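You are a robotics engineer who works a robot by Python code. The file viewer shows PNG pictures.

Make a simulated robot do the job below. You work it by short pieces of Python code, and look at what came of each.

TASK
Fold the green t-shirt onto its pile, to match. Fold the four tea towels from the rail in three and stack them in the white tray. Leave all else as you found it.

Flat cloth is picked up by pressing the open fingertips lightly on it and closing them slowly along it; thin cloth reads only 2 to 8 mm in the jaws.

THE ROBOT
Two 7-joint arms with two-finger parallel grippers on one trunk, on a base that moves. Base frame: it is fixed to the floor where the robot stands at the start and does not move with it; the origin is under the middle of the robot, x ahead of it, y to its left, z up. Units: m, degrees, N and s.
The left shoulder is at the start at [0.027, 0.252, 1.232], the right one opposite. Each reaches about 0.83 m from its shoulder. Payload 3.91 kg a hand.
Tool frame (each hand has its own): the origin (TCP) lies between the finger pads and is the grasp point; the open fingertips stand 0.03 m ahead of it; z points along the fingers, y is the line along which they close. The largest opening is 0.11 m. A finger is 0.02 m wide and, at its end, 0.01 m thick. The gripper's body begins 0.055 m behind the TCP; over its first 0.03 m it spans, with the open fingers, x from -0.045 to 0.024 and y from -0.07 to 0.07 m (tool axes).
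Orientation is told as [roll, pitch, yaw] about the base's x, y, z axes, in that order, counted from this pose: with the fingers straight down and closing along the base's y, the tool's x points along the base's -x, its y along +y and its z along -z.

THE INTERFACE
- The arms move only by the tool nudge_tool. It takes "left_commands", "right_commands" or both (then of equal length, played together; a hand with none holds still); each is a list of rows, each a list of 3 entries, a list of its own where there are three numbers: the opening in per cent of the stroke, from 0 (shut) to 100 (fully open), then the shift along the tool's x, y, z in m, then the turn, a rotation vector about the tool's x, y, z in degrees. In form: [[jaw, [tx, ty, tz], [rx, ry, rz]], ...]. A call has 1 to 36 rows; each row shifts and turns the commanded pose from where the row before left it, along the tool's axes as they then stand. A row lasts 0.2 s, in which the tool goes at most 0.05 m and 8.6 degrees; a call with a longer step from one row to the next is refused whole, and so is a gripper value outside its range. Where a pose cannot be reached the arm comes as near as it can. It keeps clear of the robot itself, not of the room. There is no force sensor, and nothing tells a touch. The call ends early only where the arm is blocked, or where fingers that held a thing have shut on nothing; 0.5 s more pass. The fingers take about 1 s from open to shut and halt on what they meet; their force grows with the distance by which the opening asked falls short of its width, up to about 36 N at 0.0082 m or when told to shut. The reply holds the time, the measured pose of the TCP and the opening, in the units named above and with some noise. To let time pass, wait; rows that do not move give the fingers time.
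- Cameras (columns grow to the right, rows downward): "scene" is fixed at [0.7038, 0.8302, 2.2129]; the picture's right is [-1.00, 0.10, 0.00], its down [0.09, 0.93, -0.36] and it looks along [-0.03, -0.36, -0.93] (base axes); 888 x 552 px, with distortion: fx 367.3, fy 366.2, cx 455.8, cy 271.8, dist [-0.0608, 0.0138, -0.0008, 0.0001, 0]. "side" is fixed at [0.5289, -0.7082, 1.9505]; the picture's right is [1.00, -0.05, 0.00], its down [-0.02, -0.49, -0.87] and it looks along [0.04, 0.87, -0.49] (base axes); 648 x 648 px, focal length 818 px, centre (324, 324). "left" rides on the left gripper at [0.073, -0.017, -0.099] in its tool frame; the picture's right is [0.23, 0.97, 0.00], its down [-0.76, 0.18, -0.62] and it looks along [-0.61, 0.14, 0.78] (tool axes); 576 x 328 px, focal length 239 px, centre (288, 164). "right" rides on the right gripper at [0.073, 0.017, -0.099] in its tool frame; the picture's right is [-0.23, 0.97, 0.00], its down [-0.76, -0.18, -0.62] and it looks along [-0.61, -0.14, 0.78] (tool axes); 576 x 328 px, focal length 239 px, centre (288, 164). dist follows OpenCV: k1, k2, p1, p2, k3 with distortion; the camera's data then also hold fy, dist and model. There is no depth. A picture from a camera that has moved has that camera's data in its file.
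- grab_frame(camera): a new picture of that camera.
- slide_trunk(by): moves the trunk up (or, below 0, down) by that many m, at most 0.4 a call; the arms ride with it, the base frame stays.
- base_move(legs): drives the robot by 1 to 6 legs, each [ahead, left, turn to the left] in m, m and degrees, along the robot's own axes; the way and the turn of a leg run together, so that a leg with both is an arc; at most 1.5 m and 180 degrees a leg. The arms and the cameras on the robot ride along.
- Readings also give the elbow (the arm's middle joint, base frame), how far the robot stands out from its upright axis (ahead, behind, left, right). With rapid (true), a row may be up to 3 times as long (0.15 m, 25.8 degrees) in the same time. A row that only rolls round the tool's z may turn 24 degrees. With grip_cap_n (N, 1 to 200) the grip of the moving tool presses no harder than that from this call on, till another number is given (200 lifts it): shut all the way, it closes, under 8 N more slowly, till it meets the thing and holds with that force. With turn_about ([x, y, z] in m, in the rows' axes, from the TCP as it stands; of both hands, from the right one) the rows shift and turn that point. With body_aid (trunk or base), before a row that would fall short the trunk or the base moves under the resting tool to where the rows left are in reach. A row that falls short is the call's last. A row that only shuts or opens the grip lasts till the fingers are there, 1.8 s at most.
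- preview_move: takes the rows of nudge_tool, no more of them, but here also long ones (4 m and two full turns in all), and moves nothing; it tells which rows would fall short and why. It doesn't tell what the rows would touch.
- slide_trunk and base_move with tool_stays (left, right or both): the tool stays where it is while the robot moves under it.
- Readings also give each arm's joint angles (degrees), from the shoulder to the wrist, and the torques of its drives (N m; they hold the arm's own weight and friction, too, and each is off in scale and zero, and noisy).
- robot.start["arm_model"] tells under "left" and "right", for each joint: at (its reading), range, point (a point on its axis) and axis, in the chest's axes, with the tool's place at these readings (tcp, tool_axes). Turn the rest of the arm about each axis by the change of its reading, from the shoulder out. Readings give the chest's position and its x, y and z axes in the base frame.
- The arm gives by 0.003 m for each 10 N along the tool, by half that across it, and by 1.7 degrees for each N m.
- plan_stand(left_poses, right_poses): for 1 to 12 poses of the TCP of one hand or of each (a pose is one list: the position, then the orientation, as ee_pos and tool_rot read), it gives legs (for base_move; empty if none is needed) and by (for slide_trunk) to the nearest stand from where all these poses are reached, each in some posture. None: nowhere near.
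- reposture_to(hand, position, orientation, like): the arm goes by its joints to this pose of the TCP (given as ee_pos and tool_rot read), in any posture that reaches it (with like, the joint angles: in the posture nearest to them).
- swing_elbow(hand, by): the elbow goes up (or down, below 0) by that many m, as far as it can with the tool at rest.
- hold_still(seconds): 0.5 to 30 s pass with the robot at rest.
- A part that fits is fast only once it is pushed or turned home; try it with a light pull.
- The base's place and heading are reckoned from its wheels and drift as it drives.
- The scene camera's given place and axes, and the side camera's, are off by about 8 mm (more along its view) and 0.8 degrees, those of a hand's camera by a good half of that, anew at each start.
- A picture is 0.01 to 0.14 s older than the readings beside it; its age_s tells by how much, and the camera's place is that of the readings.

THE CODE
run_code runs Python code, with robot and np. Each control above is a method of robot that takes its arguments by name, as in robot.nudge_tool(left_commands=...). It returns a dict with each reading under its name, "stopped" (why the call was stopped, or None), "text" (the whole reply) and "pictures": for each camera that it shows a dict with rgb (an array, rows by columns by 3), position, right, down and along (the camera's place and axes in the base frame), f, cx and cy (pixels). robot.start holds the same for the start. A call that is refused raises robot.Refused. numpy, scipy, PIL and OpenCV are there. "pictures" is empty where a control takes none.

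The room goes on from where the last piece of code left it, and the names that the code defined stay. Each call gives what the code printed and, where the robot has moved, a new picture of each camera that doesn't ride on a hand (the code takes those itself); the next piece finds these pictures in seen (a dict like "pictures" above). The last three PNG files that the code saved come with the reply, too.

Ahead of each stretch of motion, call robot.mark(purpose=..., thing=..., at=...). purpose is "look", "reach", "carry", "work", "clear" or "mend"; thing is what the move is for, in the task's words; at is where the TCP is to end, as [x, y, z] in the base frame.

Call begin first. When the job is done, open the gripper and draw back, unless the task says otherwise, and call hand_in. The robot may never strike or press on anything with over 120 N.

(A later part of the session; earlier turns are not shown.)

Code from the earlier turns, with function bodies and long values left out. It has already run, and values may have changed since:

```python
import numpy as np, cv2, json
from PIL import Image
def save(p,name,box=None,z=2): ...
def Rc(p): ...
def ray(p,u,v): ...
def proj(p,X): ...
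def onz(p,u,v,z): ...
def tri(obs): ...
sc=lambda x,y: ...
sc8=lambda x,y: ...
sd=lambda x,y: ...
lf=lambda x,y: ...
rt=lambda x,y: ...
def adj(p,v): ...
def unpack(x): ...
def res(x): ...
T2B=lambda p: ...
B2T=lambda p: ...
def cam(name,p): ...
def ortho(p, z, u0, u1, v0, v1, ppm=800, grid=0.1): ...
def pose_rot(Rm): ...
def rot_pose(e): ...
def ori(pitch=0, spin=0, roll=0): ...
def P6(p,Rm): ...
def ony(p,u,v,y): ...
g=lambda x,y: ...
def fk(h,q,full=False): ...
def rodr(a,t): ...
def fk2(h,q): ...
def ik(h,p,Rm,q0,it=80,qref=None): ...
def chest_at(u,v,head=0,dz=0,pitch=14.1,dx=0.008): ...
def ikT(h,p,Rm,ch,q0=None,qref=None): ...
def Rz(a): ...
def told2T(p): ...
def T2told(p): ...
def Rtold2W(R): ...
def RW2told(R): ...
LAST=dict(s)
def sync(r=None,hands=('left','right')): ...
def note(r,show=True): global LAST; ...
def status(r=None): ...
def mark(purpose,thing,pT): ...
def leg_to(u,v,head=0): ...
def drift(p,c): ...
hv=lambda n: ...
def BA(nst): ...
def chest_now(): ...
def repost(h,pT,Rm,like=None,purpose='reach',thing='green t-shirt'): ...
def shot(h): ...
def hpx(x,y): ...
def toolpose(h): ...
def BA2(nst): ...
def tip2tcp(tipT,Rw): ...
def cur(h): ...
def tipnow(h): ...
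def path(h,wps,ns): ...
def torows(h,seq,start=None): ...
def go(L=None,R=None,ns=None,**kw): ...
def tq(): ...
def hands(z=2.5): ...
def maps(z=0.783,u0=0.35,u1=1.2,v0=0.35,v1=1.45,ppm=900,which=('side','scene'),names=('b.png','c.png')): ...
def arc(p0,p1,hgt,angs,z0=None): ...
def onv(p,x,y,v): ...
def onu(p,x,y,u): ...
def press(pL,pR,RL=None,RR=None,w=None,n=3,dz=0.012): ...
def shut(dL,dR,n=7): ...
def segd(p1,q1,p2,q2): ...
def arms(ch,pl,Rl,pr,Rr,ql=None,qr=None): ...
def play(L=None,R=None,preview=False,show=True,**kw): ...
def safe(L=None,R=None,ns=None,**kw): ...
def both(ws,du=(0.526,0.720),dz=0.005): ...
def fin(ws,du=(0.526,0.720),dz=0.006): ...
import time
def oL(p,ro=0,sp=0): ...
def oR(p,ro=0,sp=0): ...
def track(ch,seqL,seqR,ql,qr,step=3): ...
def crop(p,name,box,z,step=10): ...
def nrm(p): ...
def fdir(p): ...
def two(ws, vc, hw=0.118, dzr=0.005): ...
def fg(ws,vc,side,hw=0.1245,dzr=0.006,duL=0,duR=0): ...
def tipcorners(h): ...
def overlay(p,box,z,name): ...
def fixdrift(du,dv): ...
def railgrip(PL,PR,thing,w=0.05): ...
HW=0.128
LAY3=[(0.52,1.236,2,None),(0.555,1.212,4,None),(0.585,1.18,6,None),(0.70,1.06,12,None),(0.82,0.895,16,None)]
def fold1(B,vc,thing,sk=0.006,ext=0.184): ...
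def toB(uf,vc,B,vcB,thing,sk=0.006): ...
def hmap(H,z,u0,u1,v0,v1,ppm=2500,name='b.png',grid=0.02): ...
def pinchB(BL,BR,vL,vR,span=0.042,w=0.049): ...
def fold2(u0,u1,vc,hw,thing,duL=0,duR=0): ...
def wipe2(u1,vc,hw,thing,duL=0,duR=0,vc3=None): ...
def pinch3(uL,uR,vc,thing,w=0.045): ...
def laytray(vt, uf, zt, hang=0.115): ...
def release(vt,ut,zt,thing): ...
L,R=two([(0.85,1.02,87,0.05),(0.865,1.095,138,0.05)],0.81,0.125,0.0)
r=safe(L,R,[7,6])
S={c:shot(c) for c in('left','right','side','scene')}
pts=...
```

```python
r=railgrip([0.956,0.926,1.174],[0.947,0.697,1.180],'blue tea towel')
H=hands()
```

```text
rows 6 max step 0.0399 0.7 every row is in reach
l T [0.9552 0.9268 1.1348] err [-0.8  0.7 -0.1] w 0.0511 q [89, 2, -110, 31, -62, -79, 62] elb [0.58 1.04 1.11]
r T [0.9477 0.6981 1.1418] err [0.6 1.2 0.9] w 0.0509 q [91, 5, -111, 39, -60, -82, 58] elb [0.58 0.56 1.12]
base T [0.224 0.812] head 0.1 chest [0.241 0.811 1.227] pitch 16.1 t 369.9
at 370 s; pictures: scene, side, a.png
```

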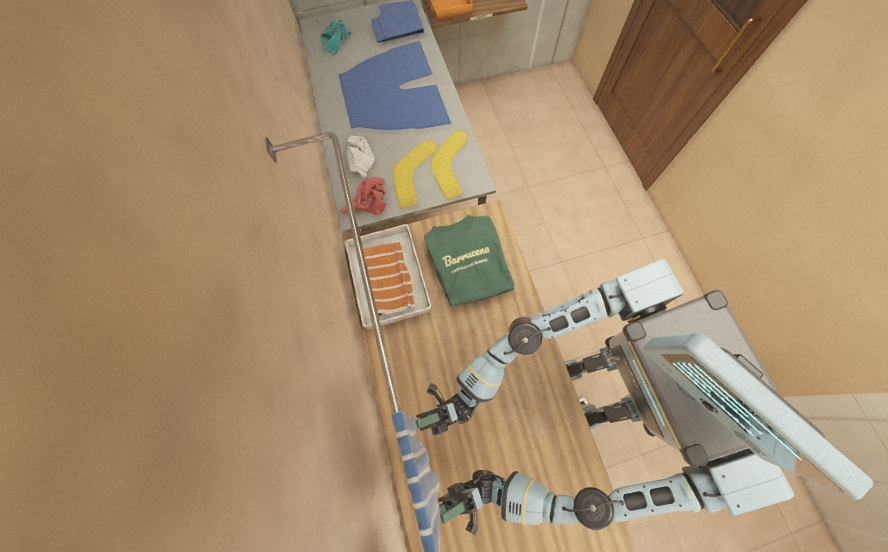

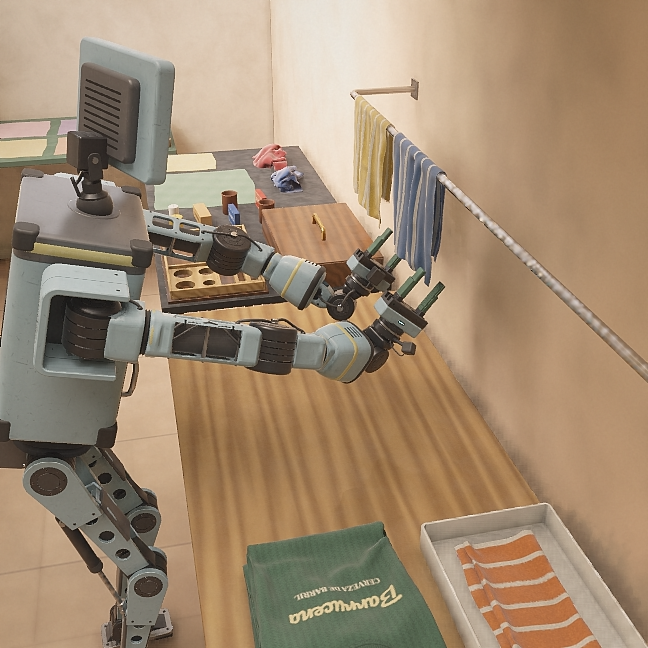

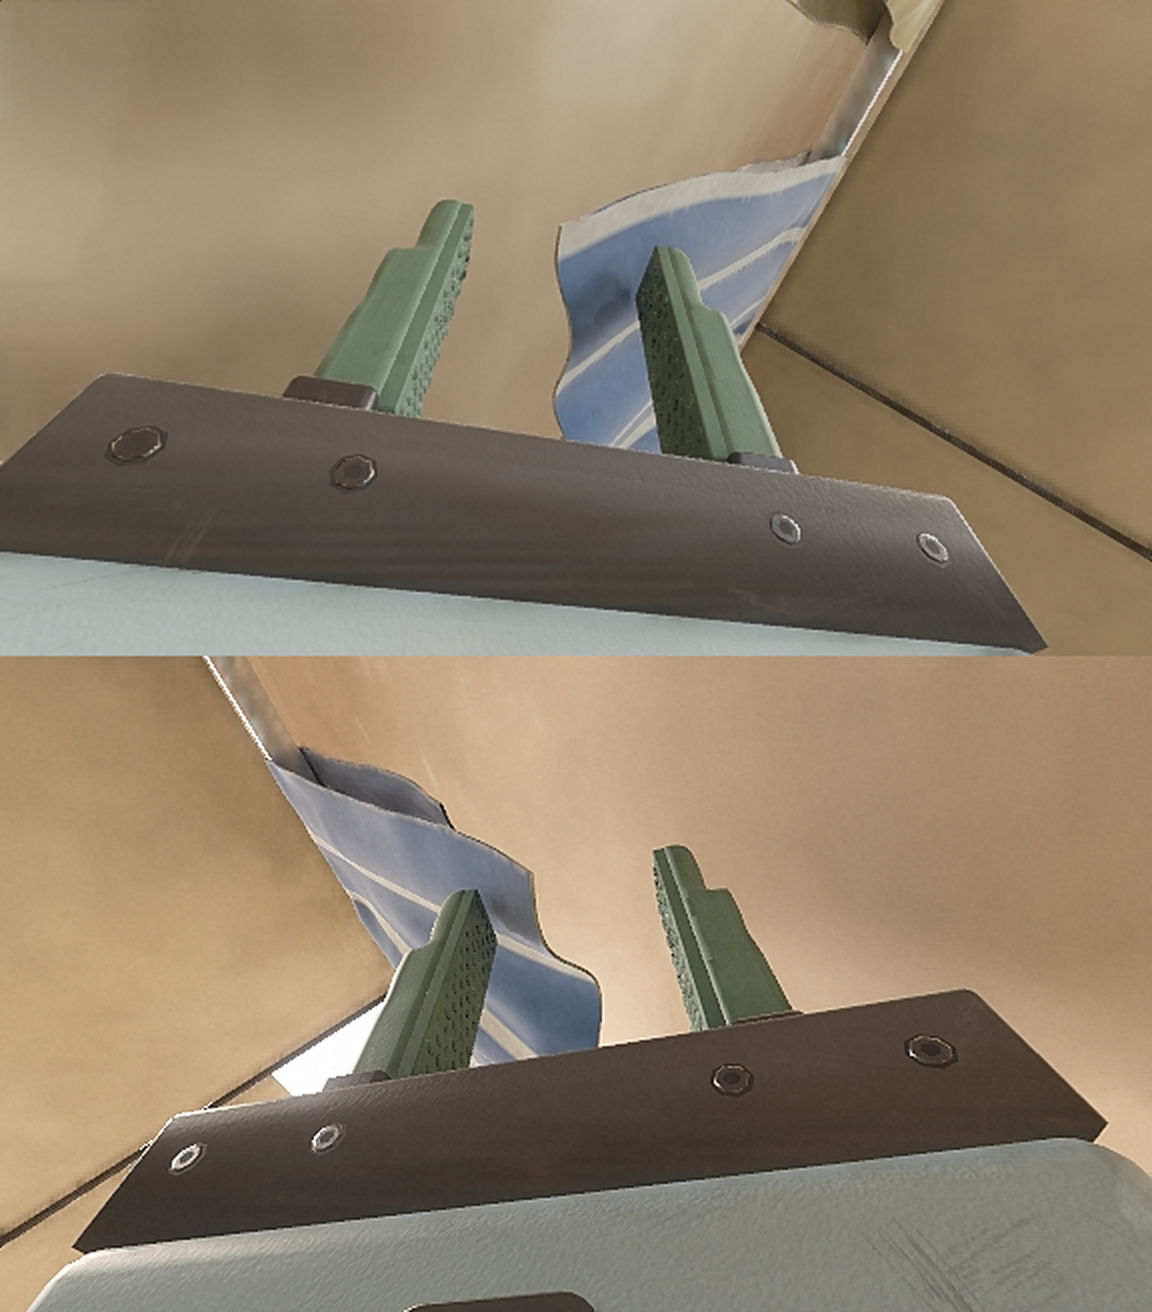

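```python
def pulloff(vc0,vc1,du,thing,hw0=0.119):
    shut(-nrm(140)*0.024,-nrm(140)*0.024,n=5)
    assert min(LAST['left_gripper_width'],LAST['right_gripper_width'])>0.0012
    mark('carry',thing,[0.80+du,vc1+HW,0.93])
    L,R=two([(0.85,1.25,112,None),(0.73+du,1.335,77,None),(0.625+du,1.39,45,None)],vc0,HW)
    for k,(f,hw) in enumerate([(0,hw0),(0.1,0.125),(0.35,HW)]):
        c=vc0+f*(vc1-vc0); L[k][0][1]=c+hw; R[k][0][1]=c-hw
    safe(L,R,[4,5,5])
VC=0.812; DU=-0.015
pulloff(0.8115,VC,DU,'blue tea towel')
H=hands()
```

```text
l T [0.9372 0.9264 1.1499] err [-0.3  0.3 -0.5] w 0.0019 q [93, 8, -112, 47, -59, -84, 55] elb [0.58 1.08 1.14]
r T [0.9297 0.6978 1.1567] err [1.  1.  0.3] w 0.0019 q [94, 10, -110, 51, -60, -84, 52] elb [0.58 0.53 1.14]
base T [0.224 0.812] head 0.1 chest [0.241 0.811 1.227] pitch 16.1 t 371.5
rows 14 max step 0.0369 7.0 right hand would fall short: row 13, 14 (row 13: the arm would meet the robot's body; short by 0.021 m and 6.0 degrees; no clear posture reaches the last pose from here; it does with the base 0.071 m ahead and 0.071 to the left; it does with the tool turned by [-3.0, 15.0, 0.0] degrees about the base axes; with body_aid the robot looks for a place from which the rows are in reach)
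Traceback (most recent call last):
  File "code140", line 10, in <module>
    pulloff(0.8115,VC,DU,'blue tea towel')
    ~~~~~~~^^^^^^^^^^^^^^^^^^^^^^^^^^^^^^^
  File "code140", line 8, in pulloff
    safe(L,R,[4,5,5])
    ~~~~^^^^^^^^^^^^^
  File "code55", line 19, in safe
    if 'every row' not in r['text']: raise RuntimeError('not in reach')
                                     ^^^^^^^^^^^^^^^^^^^^^^^^^^^^^^^^^^
RuntimeError: not in reach
at 372 s; pictures: scene, side
```

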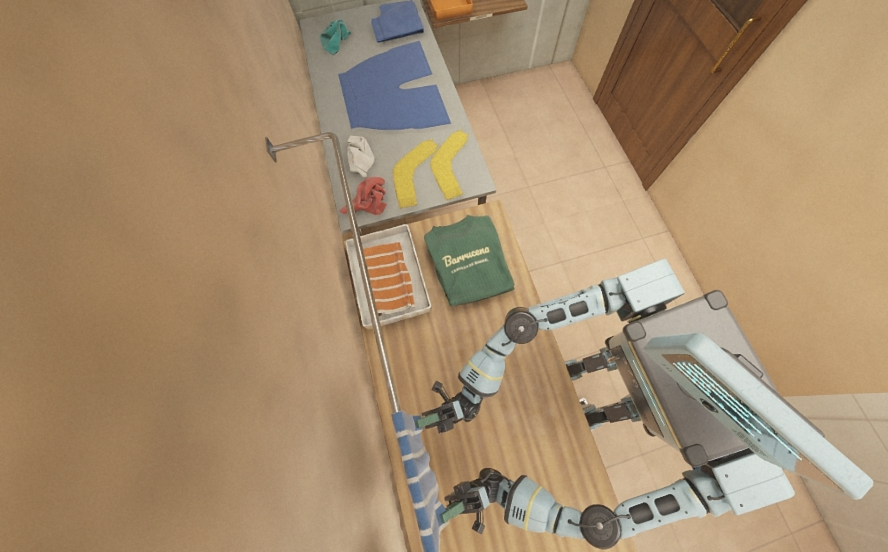

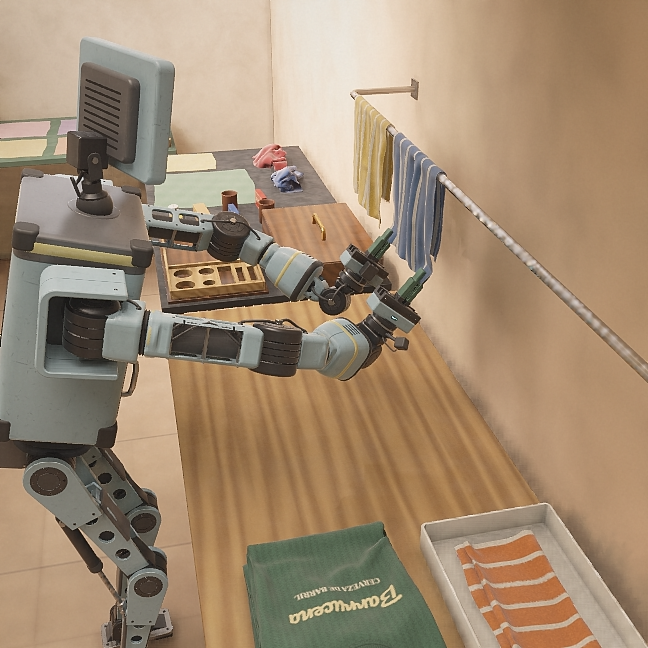

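```python
def pullpath(vc0,vc1,du,hw0=0.119,pe=33):
    L,R=two([(0.85,1.25,110,None),(0.735+du,1.33,72,None),(0.63+du,1.375,pe,None)],vc0,HW)
    for k,(f,hw) in enumerate([(0,hw0),(0.1,0.125),(0.35,HW)]):
        c=vc0+f*(vc1-vc0); L[k][0][1]=c+hw; R[k][0][1]=c-hw
    return L,R
L,R=pullpath(0.8115,0.80,DU)
L2,R2=two([(0.49+DU,1.252,0,None)],VC,HW)
r=go(L+L2,R+R2,[4,5,5,6],preview=True)
if 'every row' in r['text']:
    safe(L,R,[4,5,5])
    H=hands()
```

```text
rows 20 max step 0.0406 7.8 every row is in reach
rows 14 max step 0.0376 7.8 every row is in reach
l T [0.5977 0.9358 1.4007] err [-1.   0.2  0.5] w 0.0019 q [148, 32, -74, 107, 104, -107, -12] elb [0.47 1.21 1.43]
r T [0.5987 0.6806 1.405 ] err [-0.1  1.1 -0.2] w 0.0019 q [149, 33, -74, 106, 104, -108, -13] elb [0.47 0.4  1.43]
base T [0.224 0.812] head 0.1 chest [0.24  0.811 1.228] pitch 16.0 t 375.5
at 376 s; pictures: scene, side, a.png
```

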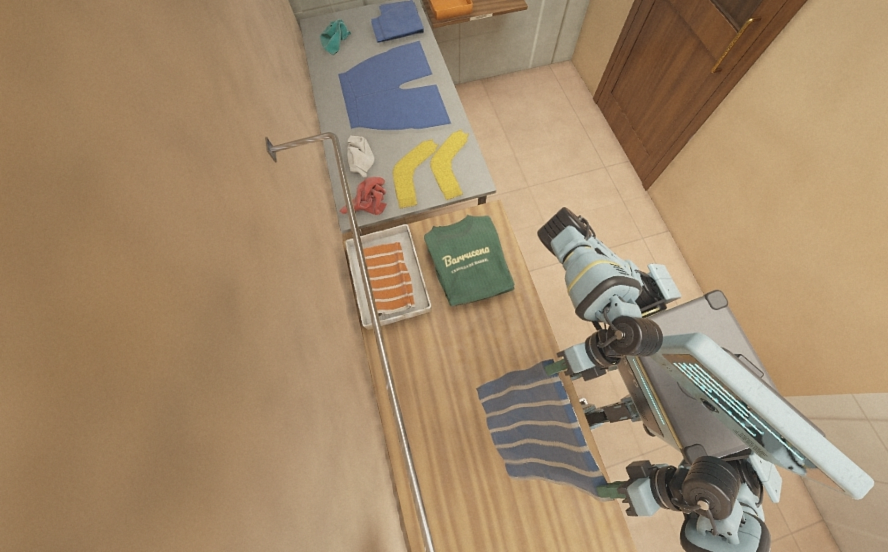

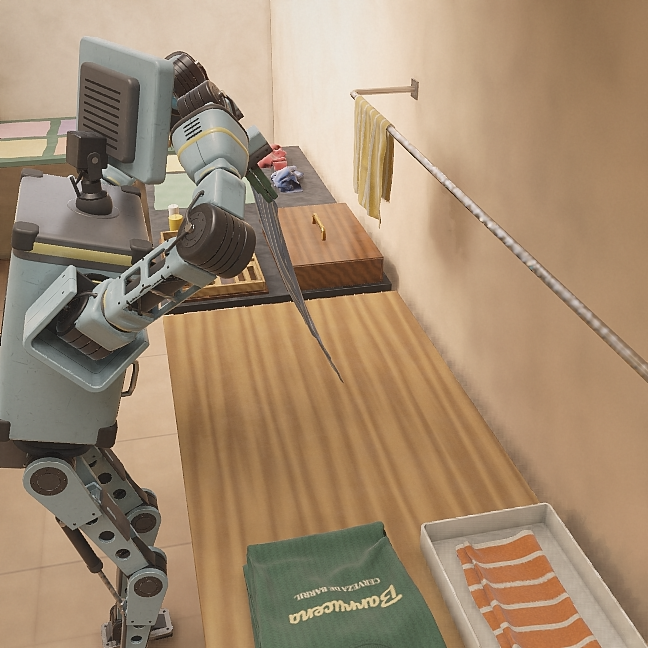

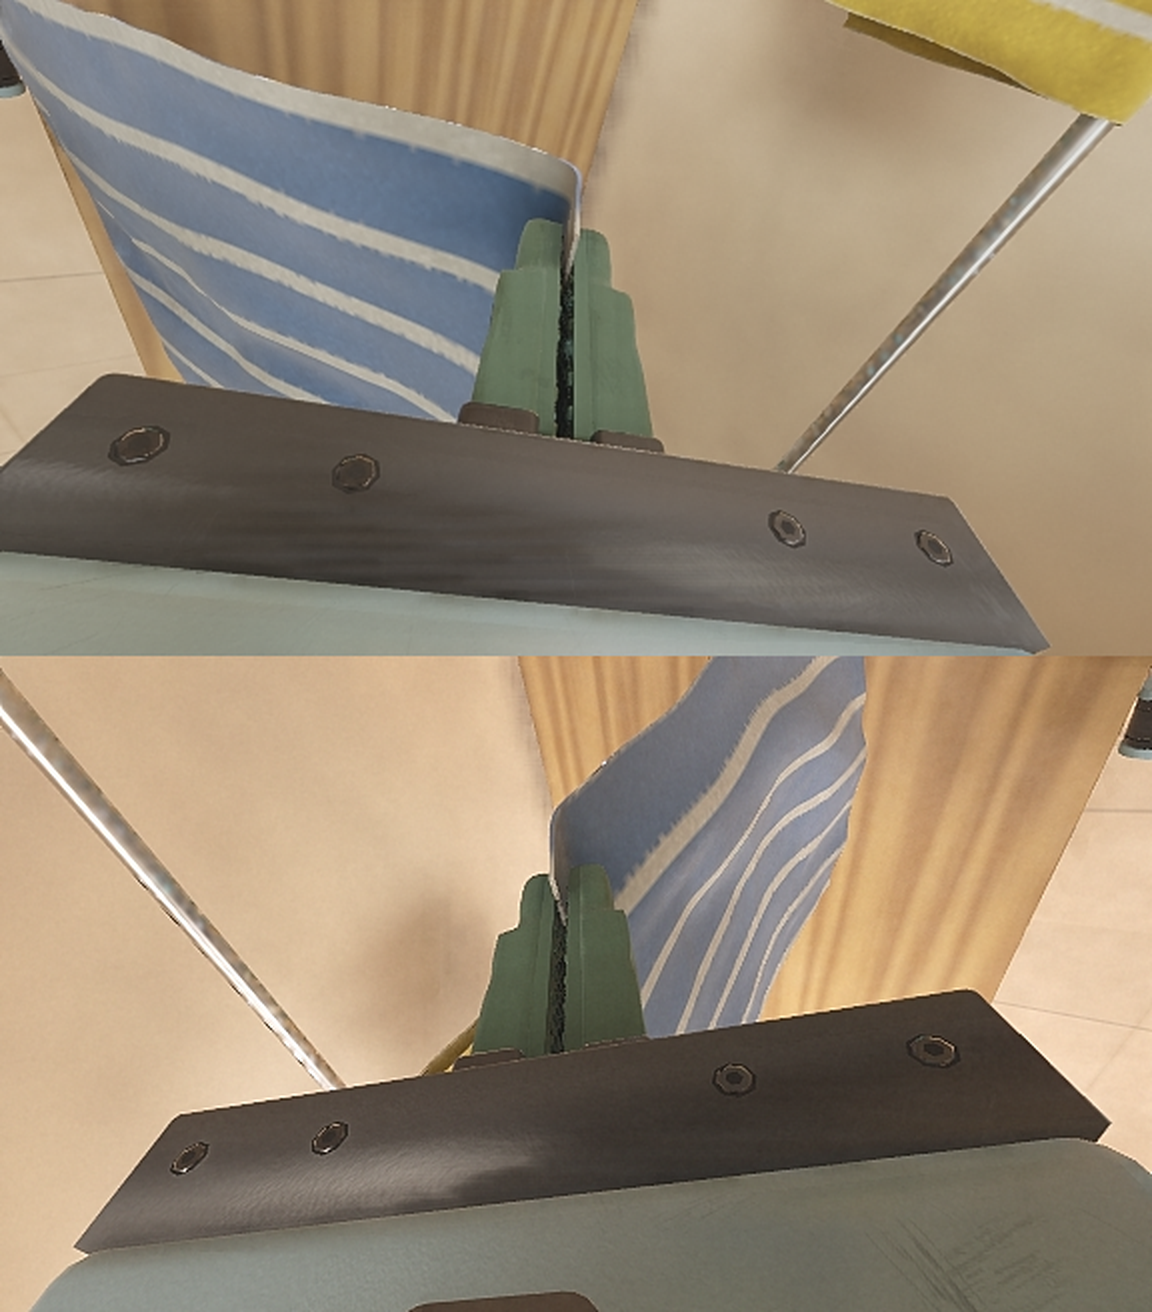

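```python
time.sleep(1.5)
L2,R2=two([(0.49+DU,1.252,0,None)],VC,HW); r=safe(L2,R2,[6])
time.sleep(1.5)
ims=[]
for k in range(3):
    ims.append(shot('side')['rgb'][280:480,160:290]); time.sleep(0.15)
save(np.hstack(ims),'a.png',None,3)
```

```text
rows 6 max step 0.0289 5.5 every row is in reach
l T [0.4748 0.9408 1.2824] err [-0.3  0.8  0.4] w 0.0019 q [144, 37, -77, 124, 136, -100, 5] elb [0.48 1.24 1.4 ]
r T [0.4752 0.6849 1.2876] err [0.1 0.9 0.6] w 0.0019 q [144, 36, -77, 123, 136, -100, 5] elb [0.48 0.39 1.4 ]
base T [0.224 0.812] head 0.1 chest [0.241 0.811 1.227] pitch 16.1 t 381.2
at 384 s; pictures: scene, side, a.png
```

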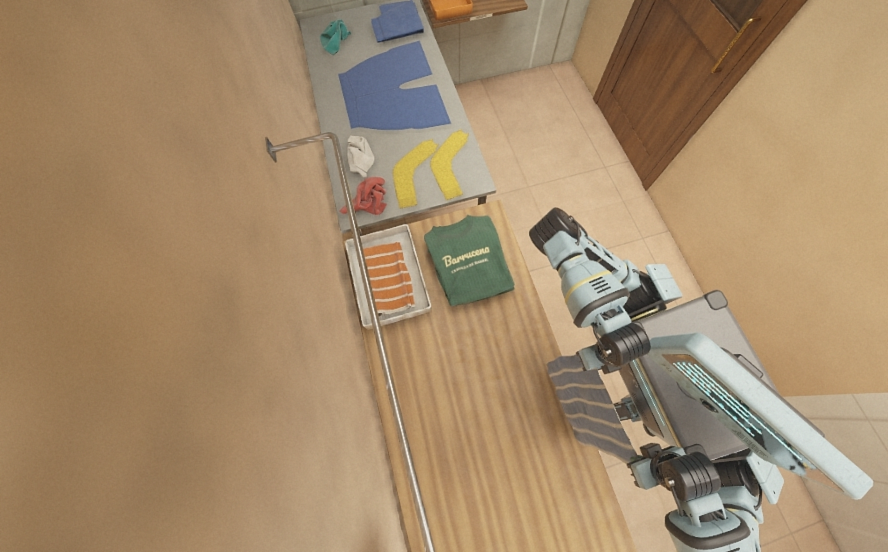

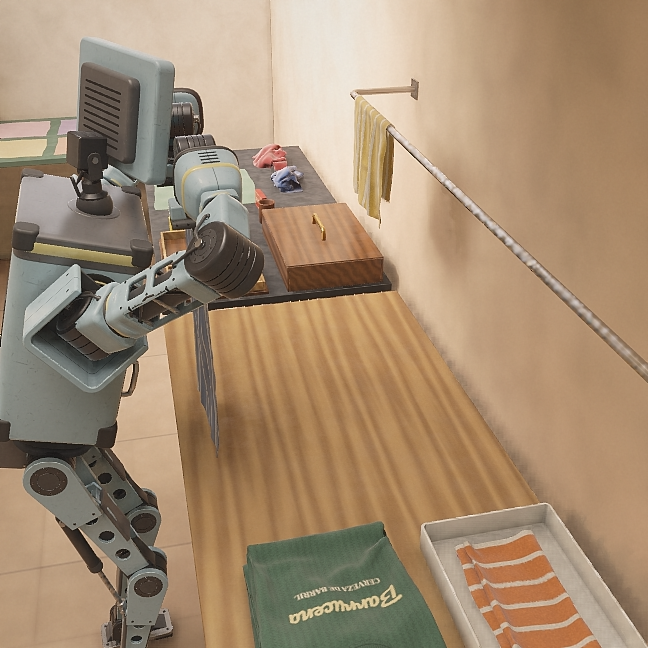

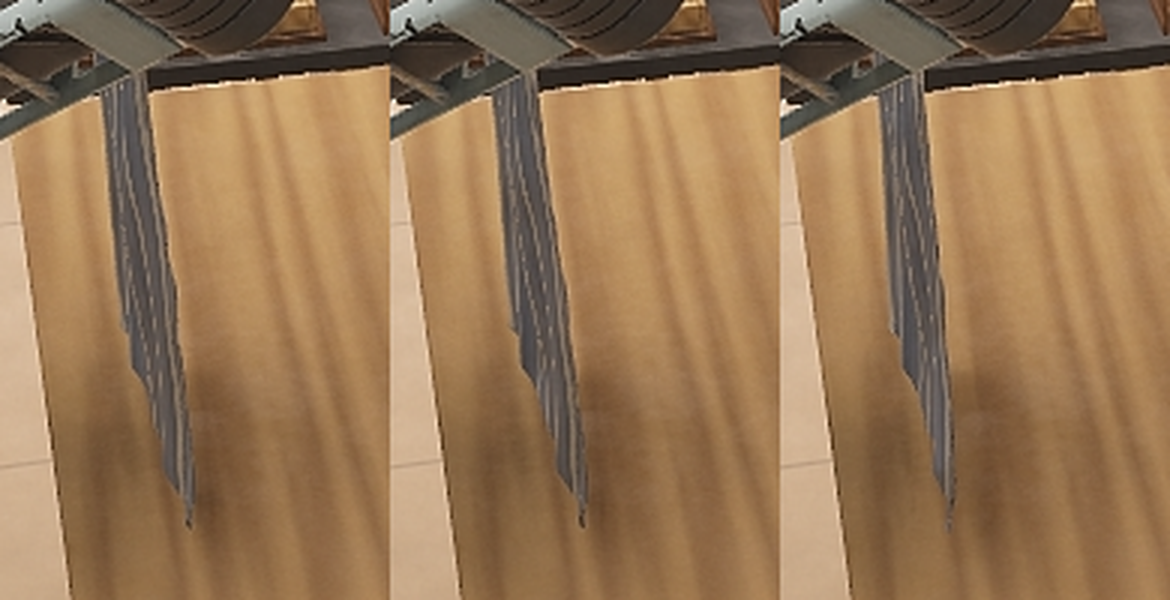

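```python
time.sleep(1.0)
L,R=two([(u+DU,z,p,w) for u,z,p,w in LAY3],VC,HW)
r=safe(L,R,[1,1,1,5,6])
H=hands()
S=maps(0.78,0.35,1.0,0.52,1.12,1300)
```

```text
rows 14 max step 0.0432 2.0 every row is in reach
l T [0.7961 0.9408 0.9242] err [-0.7  0.7  0.4] w 0.0019 q [103, 25, -105, 85, 74, -66, -25] elb [0.57 1.18 1.2 ]
r T [0.797  0.6853 0.9291] err [0.1 1.3 0.3] w 0.0019 q [104, 25, -106, 85, 74, -66, -24] elb [0.57 0.44 1.2 ]
base T [0.224 0.812] head 0.1 chest [0.24  0.811 1.227] pitch 16.1 t 388.0
at 389 s; pictures: scene, side, a.png, b.png, c.png
```

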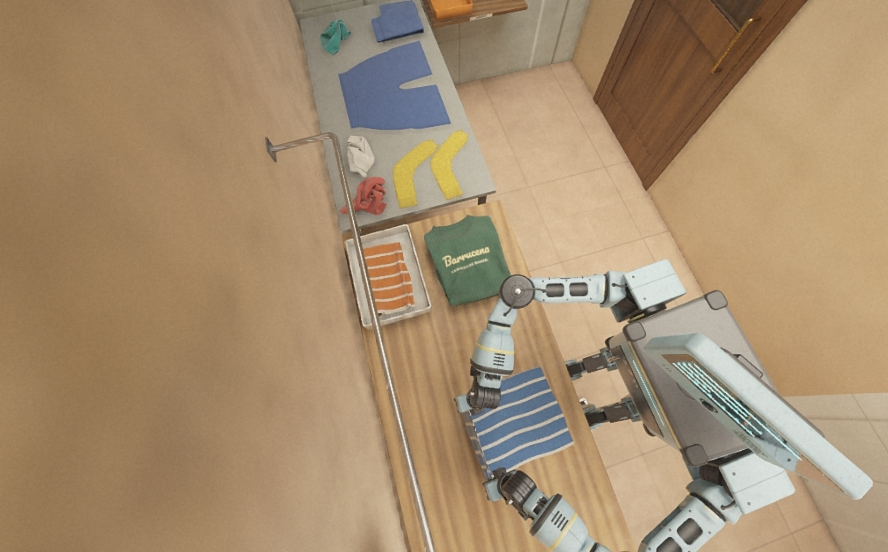

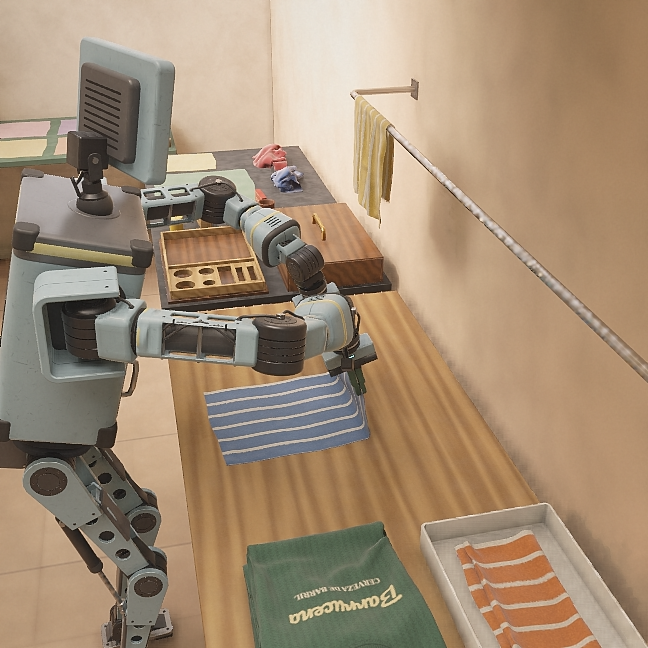

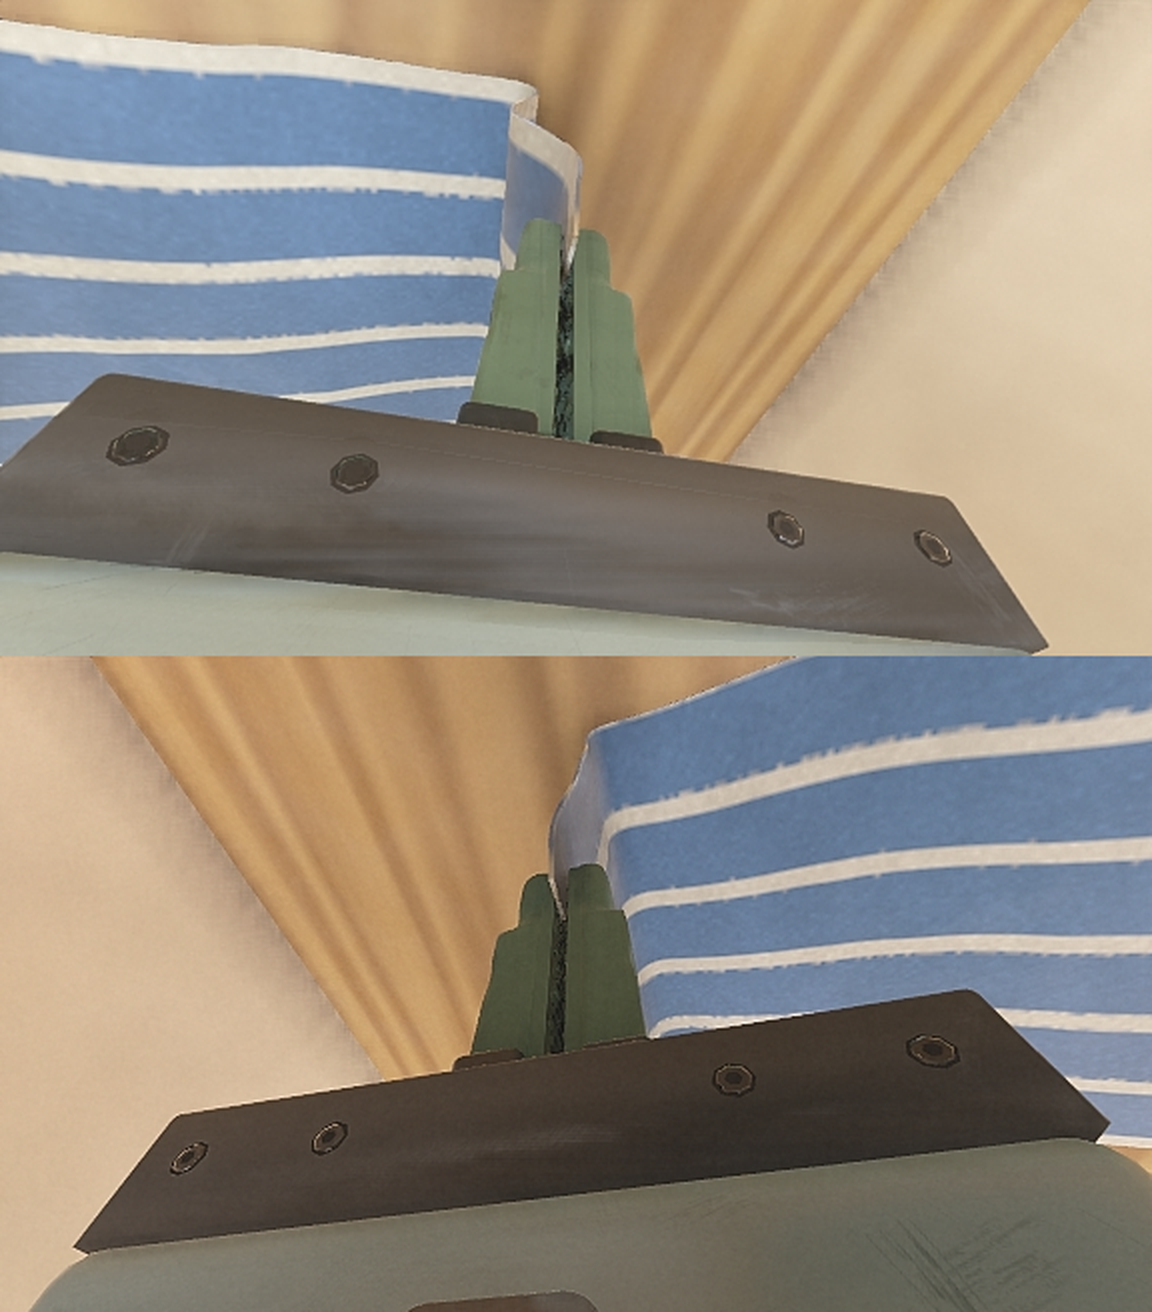

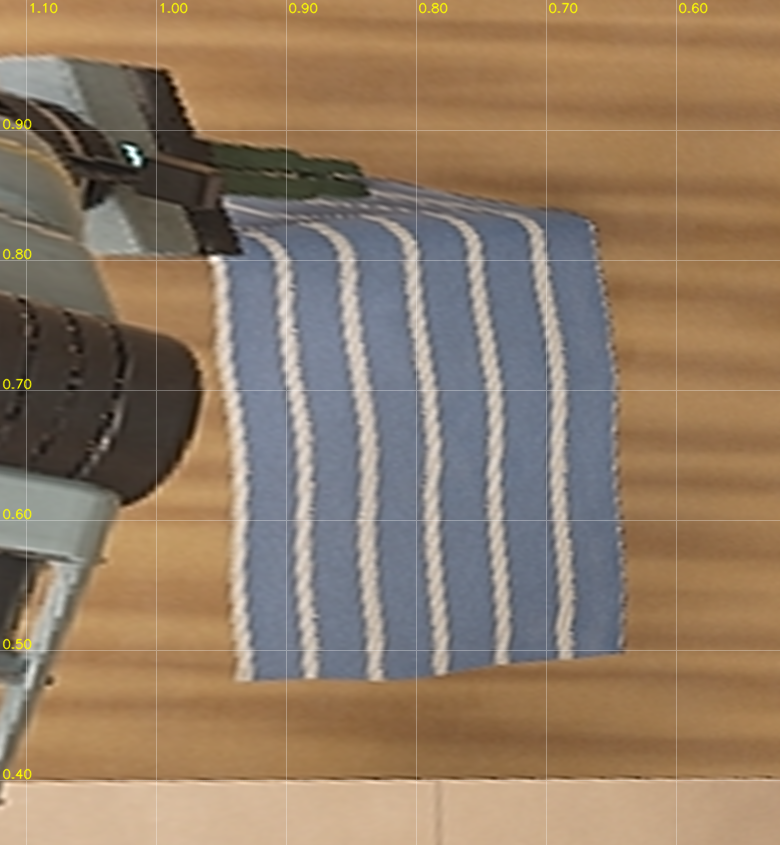

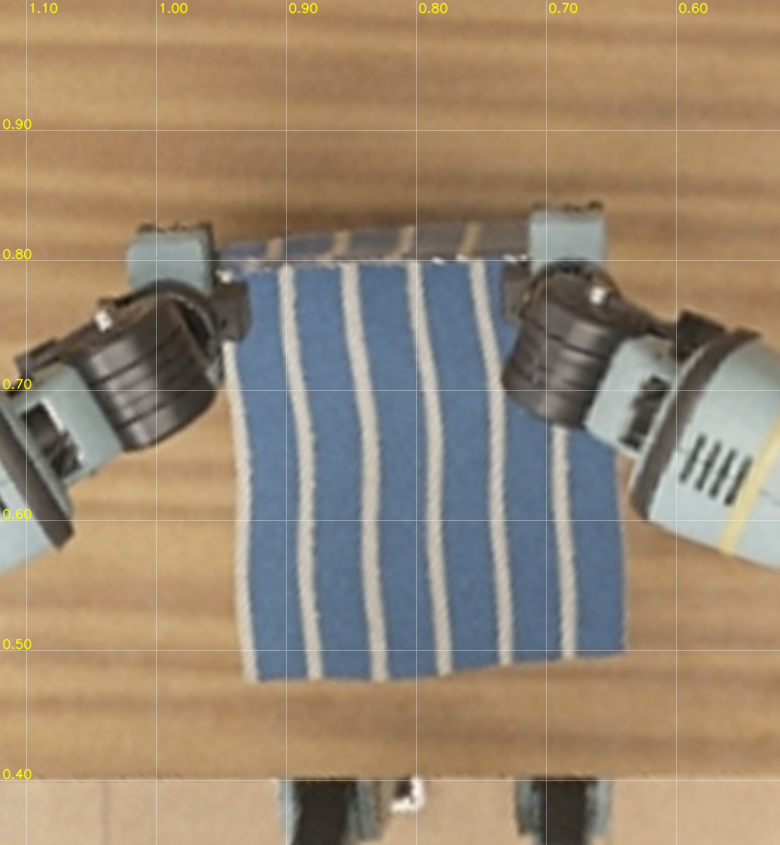

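```python
import inspect
print(LAY3, VC, HW, DU)
maps(0.78,0.35,1.0,0.55,1.05,1300)
```

```text
[(0.52, 1.236, 2, None), (0.555, 1.212, 4, None), (0.585, 1.18, 6, None), (0.7, 1.06, 12, None), (0.82, 0.895, 16, None)] 0.812 0.128 -0.015
at 389 s; pictures: b.png, c.png
```

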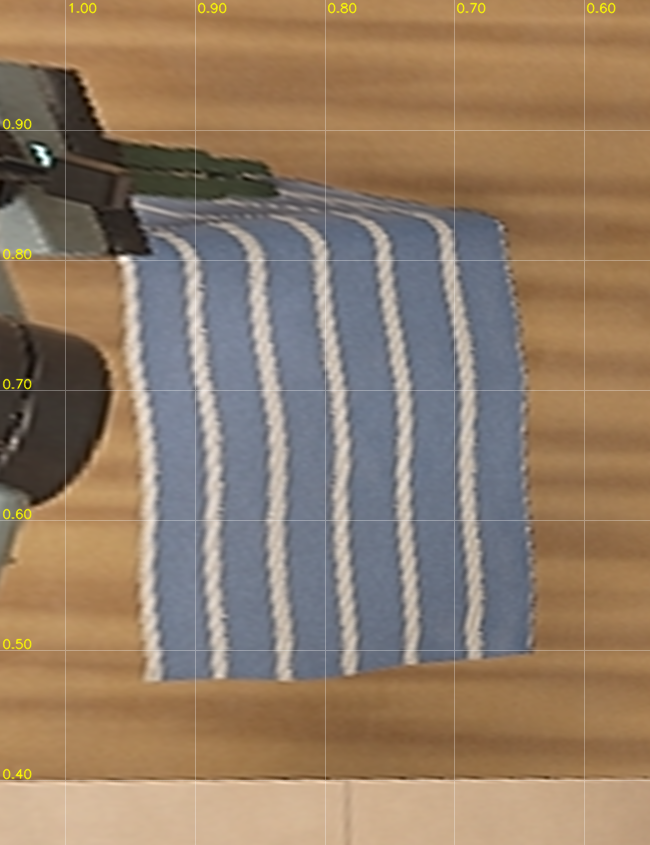

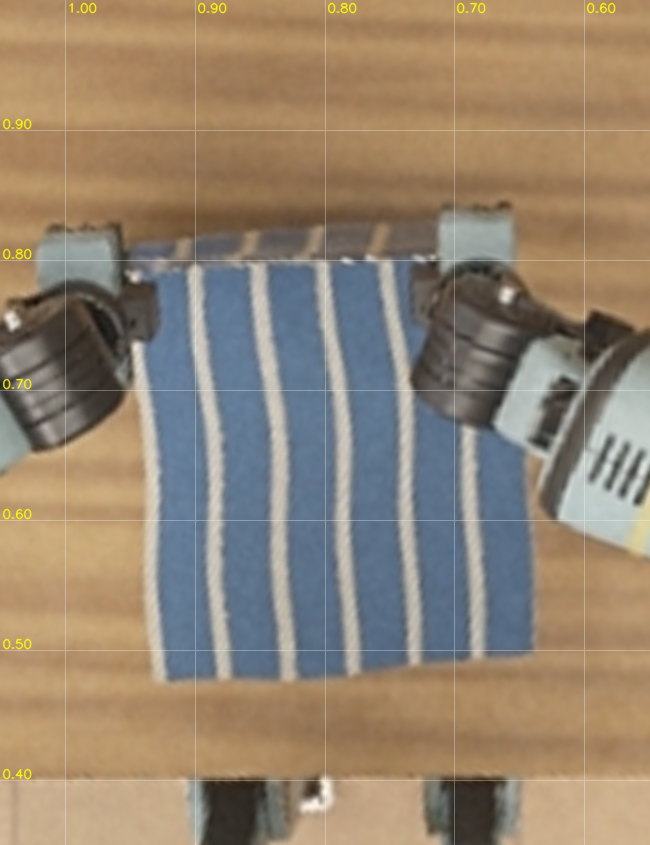

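```python
B=0.4865
UF=fold1(B,0.799,'blue tea towel',sk=0.008)
S=maps(0.78,0.35,1.0,0.55,1.05,1300)
H=hands()
```

```text
rows 11 max step 0.0222 2.3 every row is in reach
l T [0.6438 0.928  0.8187] err [-0.4  0.9  0.1] w 0.0019 q [86, 30, -117, 116, 16, -76, 20] elb [0.54 1.21 1.1 ]
r T [0.6603 0.6724 0.8251] err [0.1 1.4 0.5] w 0.0019 q [88, 33, -117, 116, 17, -73, 18] elb [0.53 0.4  1.12]
base T [0.224 0.812] head 0.1 chest [0.241 0.811 1.227] pitch 16.1 t 391.4
at 391 s; pictures: scene, side, b.png, c.png, a.png
```

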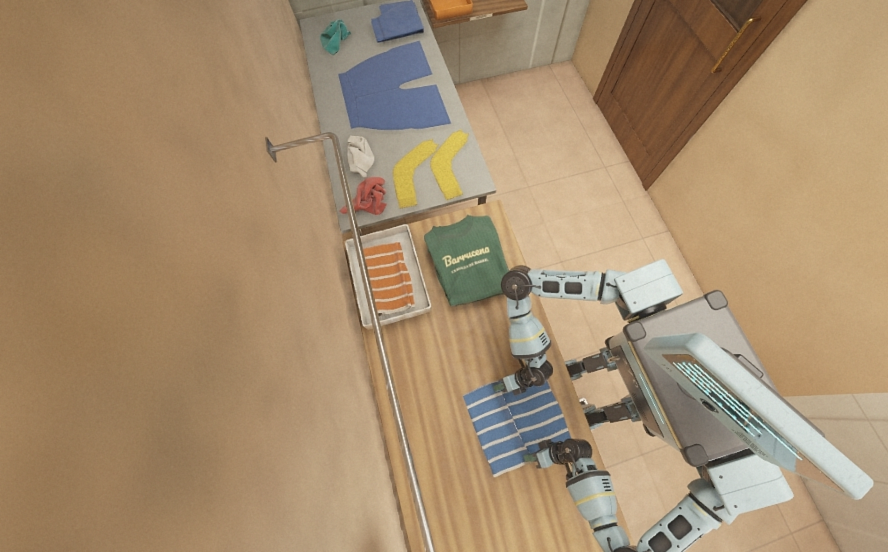

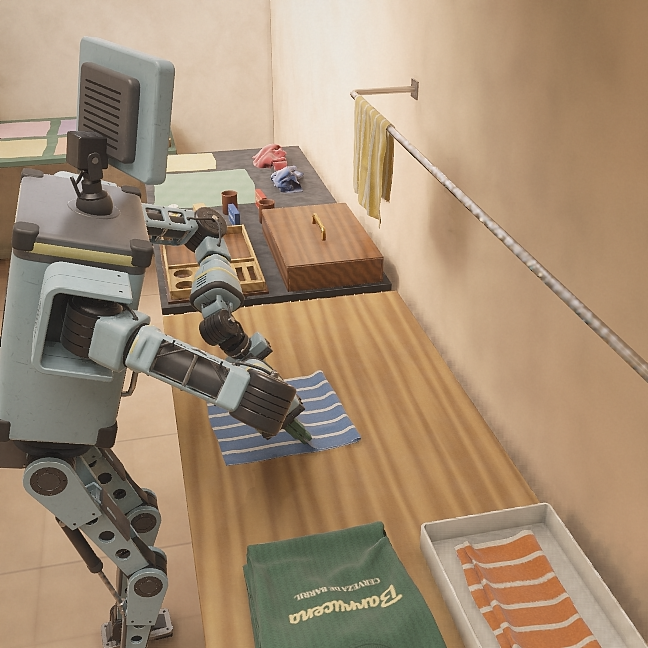

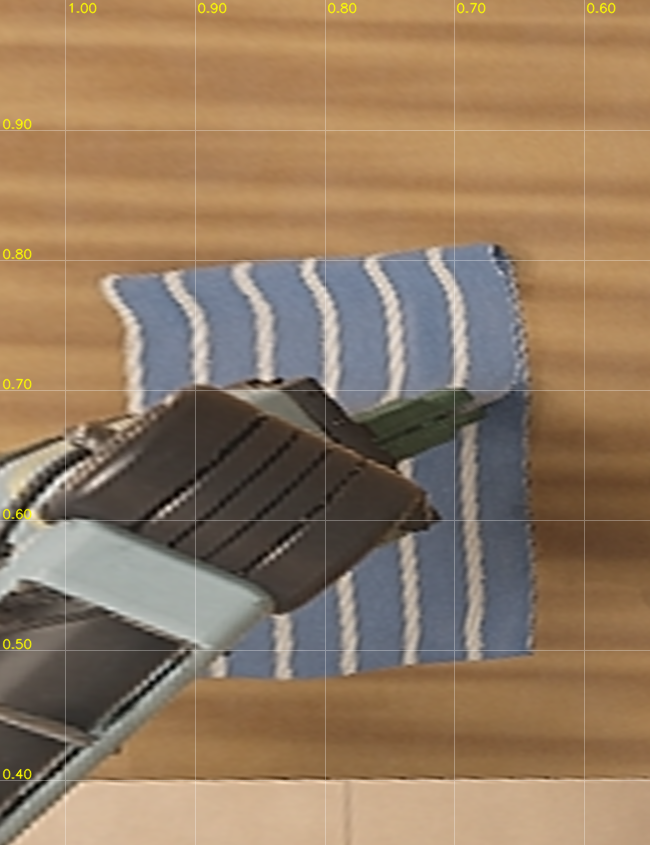

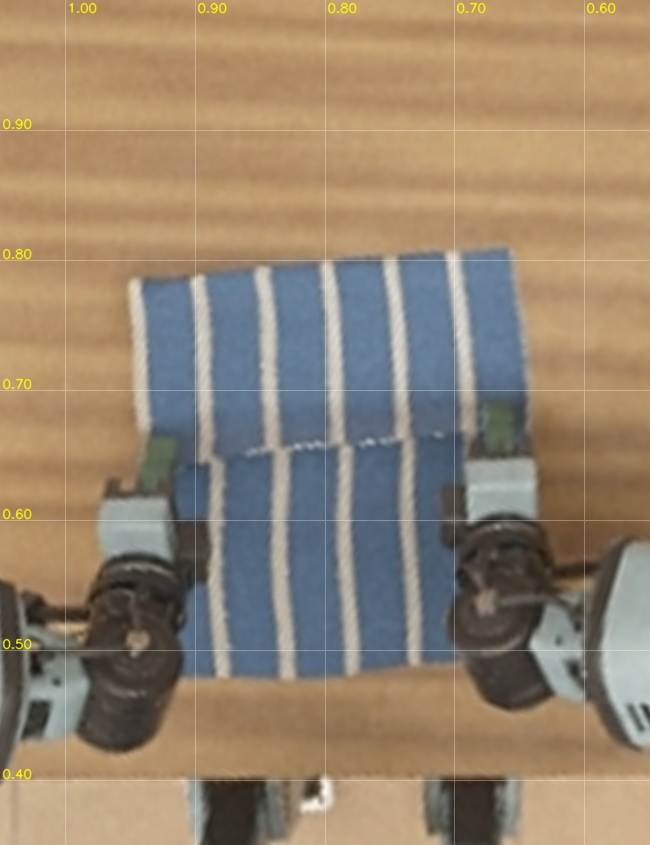

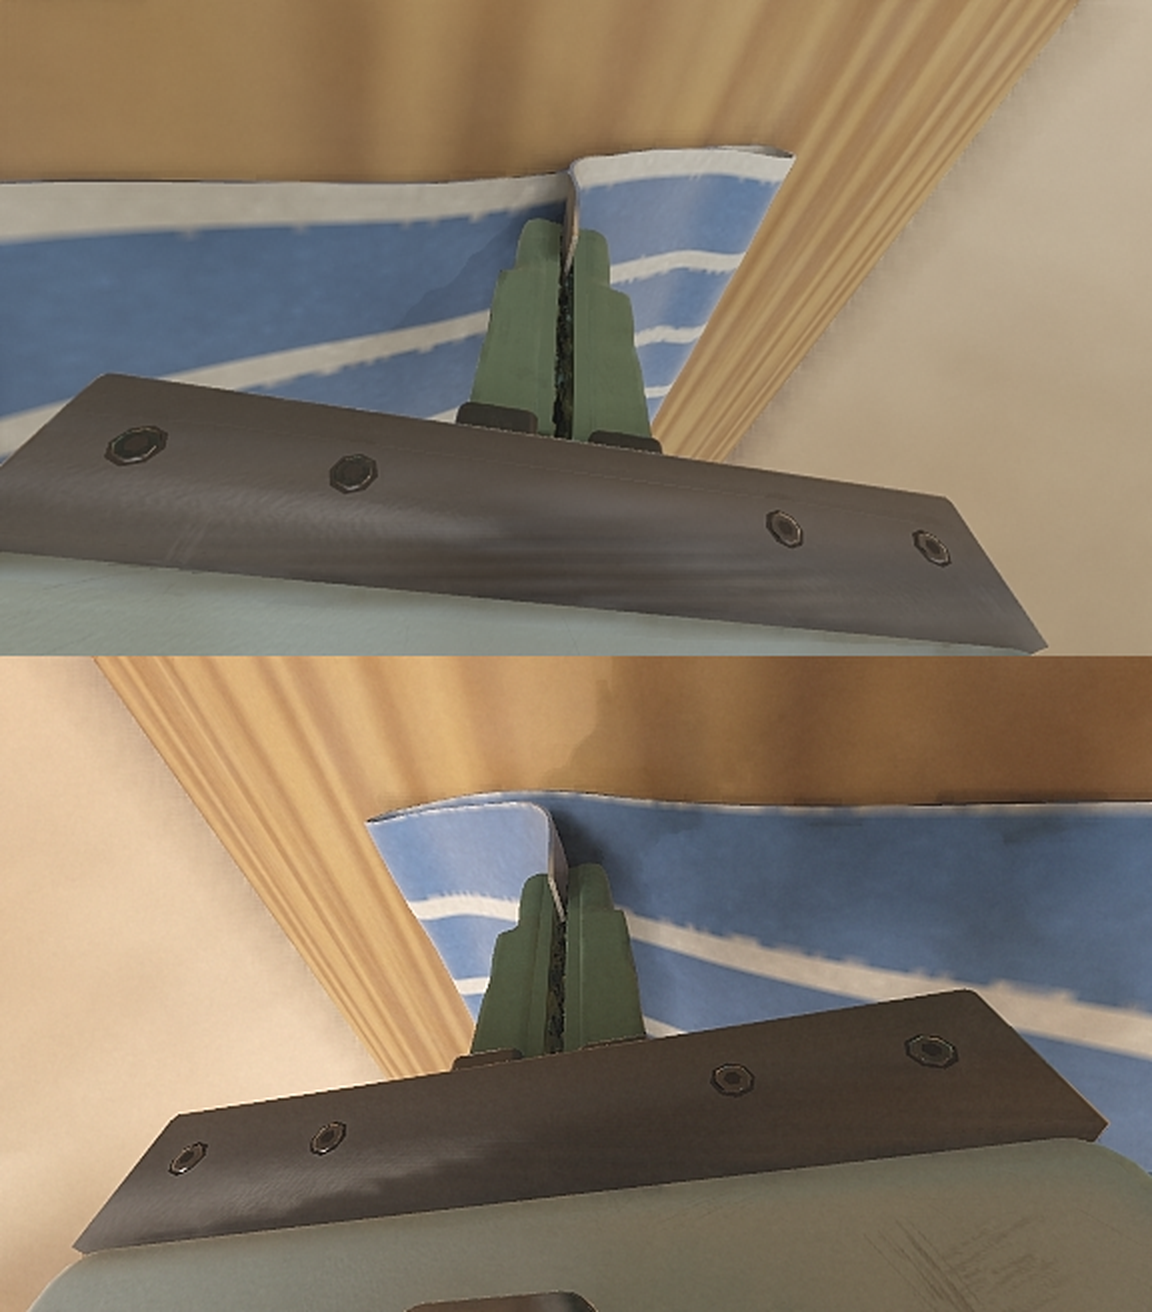

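```python
toB(UF,0.799,B,0.788,'blue tea towel',sk=0.008)
S=maps(0.78,0.35,1.0,0.55,1.05,1300,which=('scene',),names=('c.png',))
H=hands(); hmap(H,0.777,0.42,0.74,0.788-0.19,0.788+0.19)
```

```text
rows 12 max step 0.0352 7.0 every row is in reach
l T [0.4969 0.9219 0.8299] err [-1.   0.7  0.5] w 0.0437 q [89, 30, -116, 127, 55, -74, 16] elb [0.54 1.21 1.12]
r T [0.502  0.6566 0.8358] err [0.  1.6 0.4] w 0.0442 q [92, 39, -118, 131, 54, -72, 11] elb [0.52 0.37 1.14]
base T [0.224 0.812] head 0.1 chest [0.241 0.811 1.227] pitch 16.0 t 394.3
at 394 s; pictures: scene, side, c.png, a.png, b.png
```

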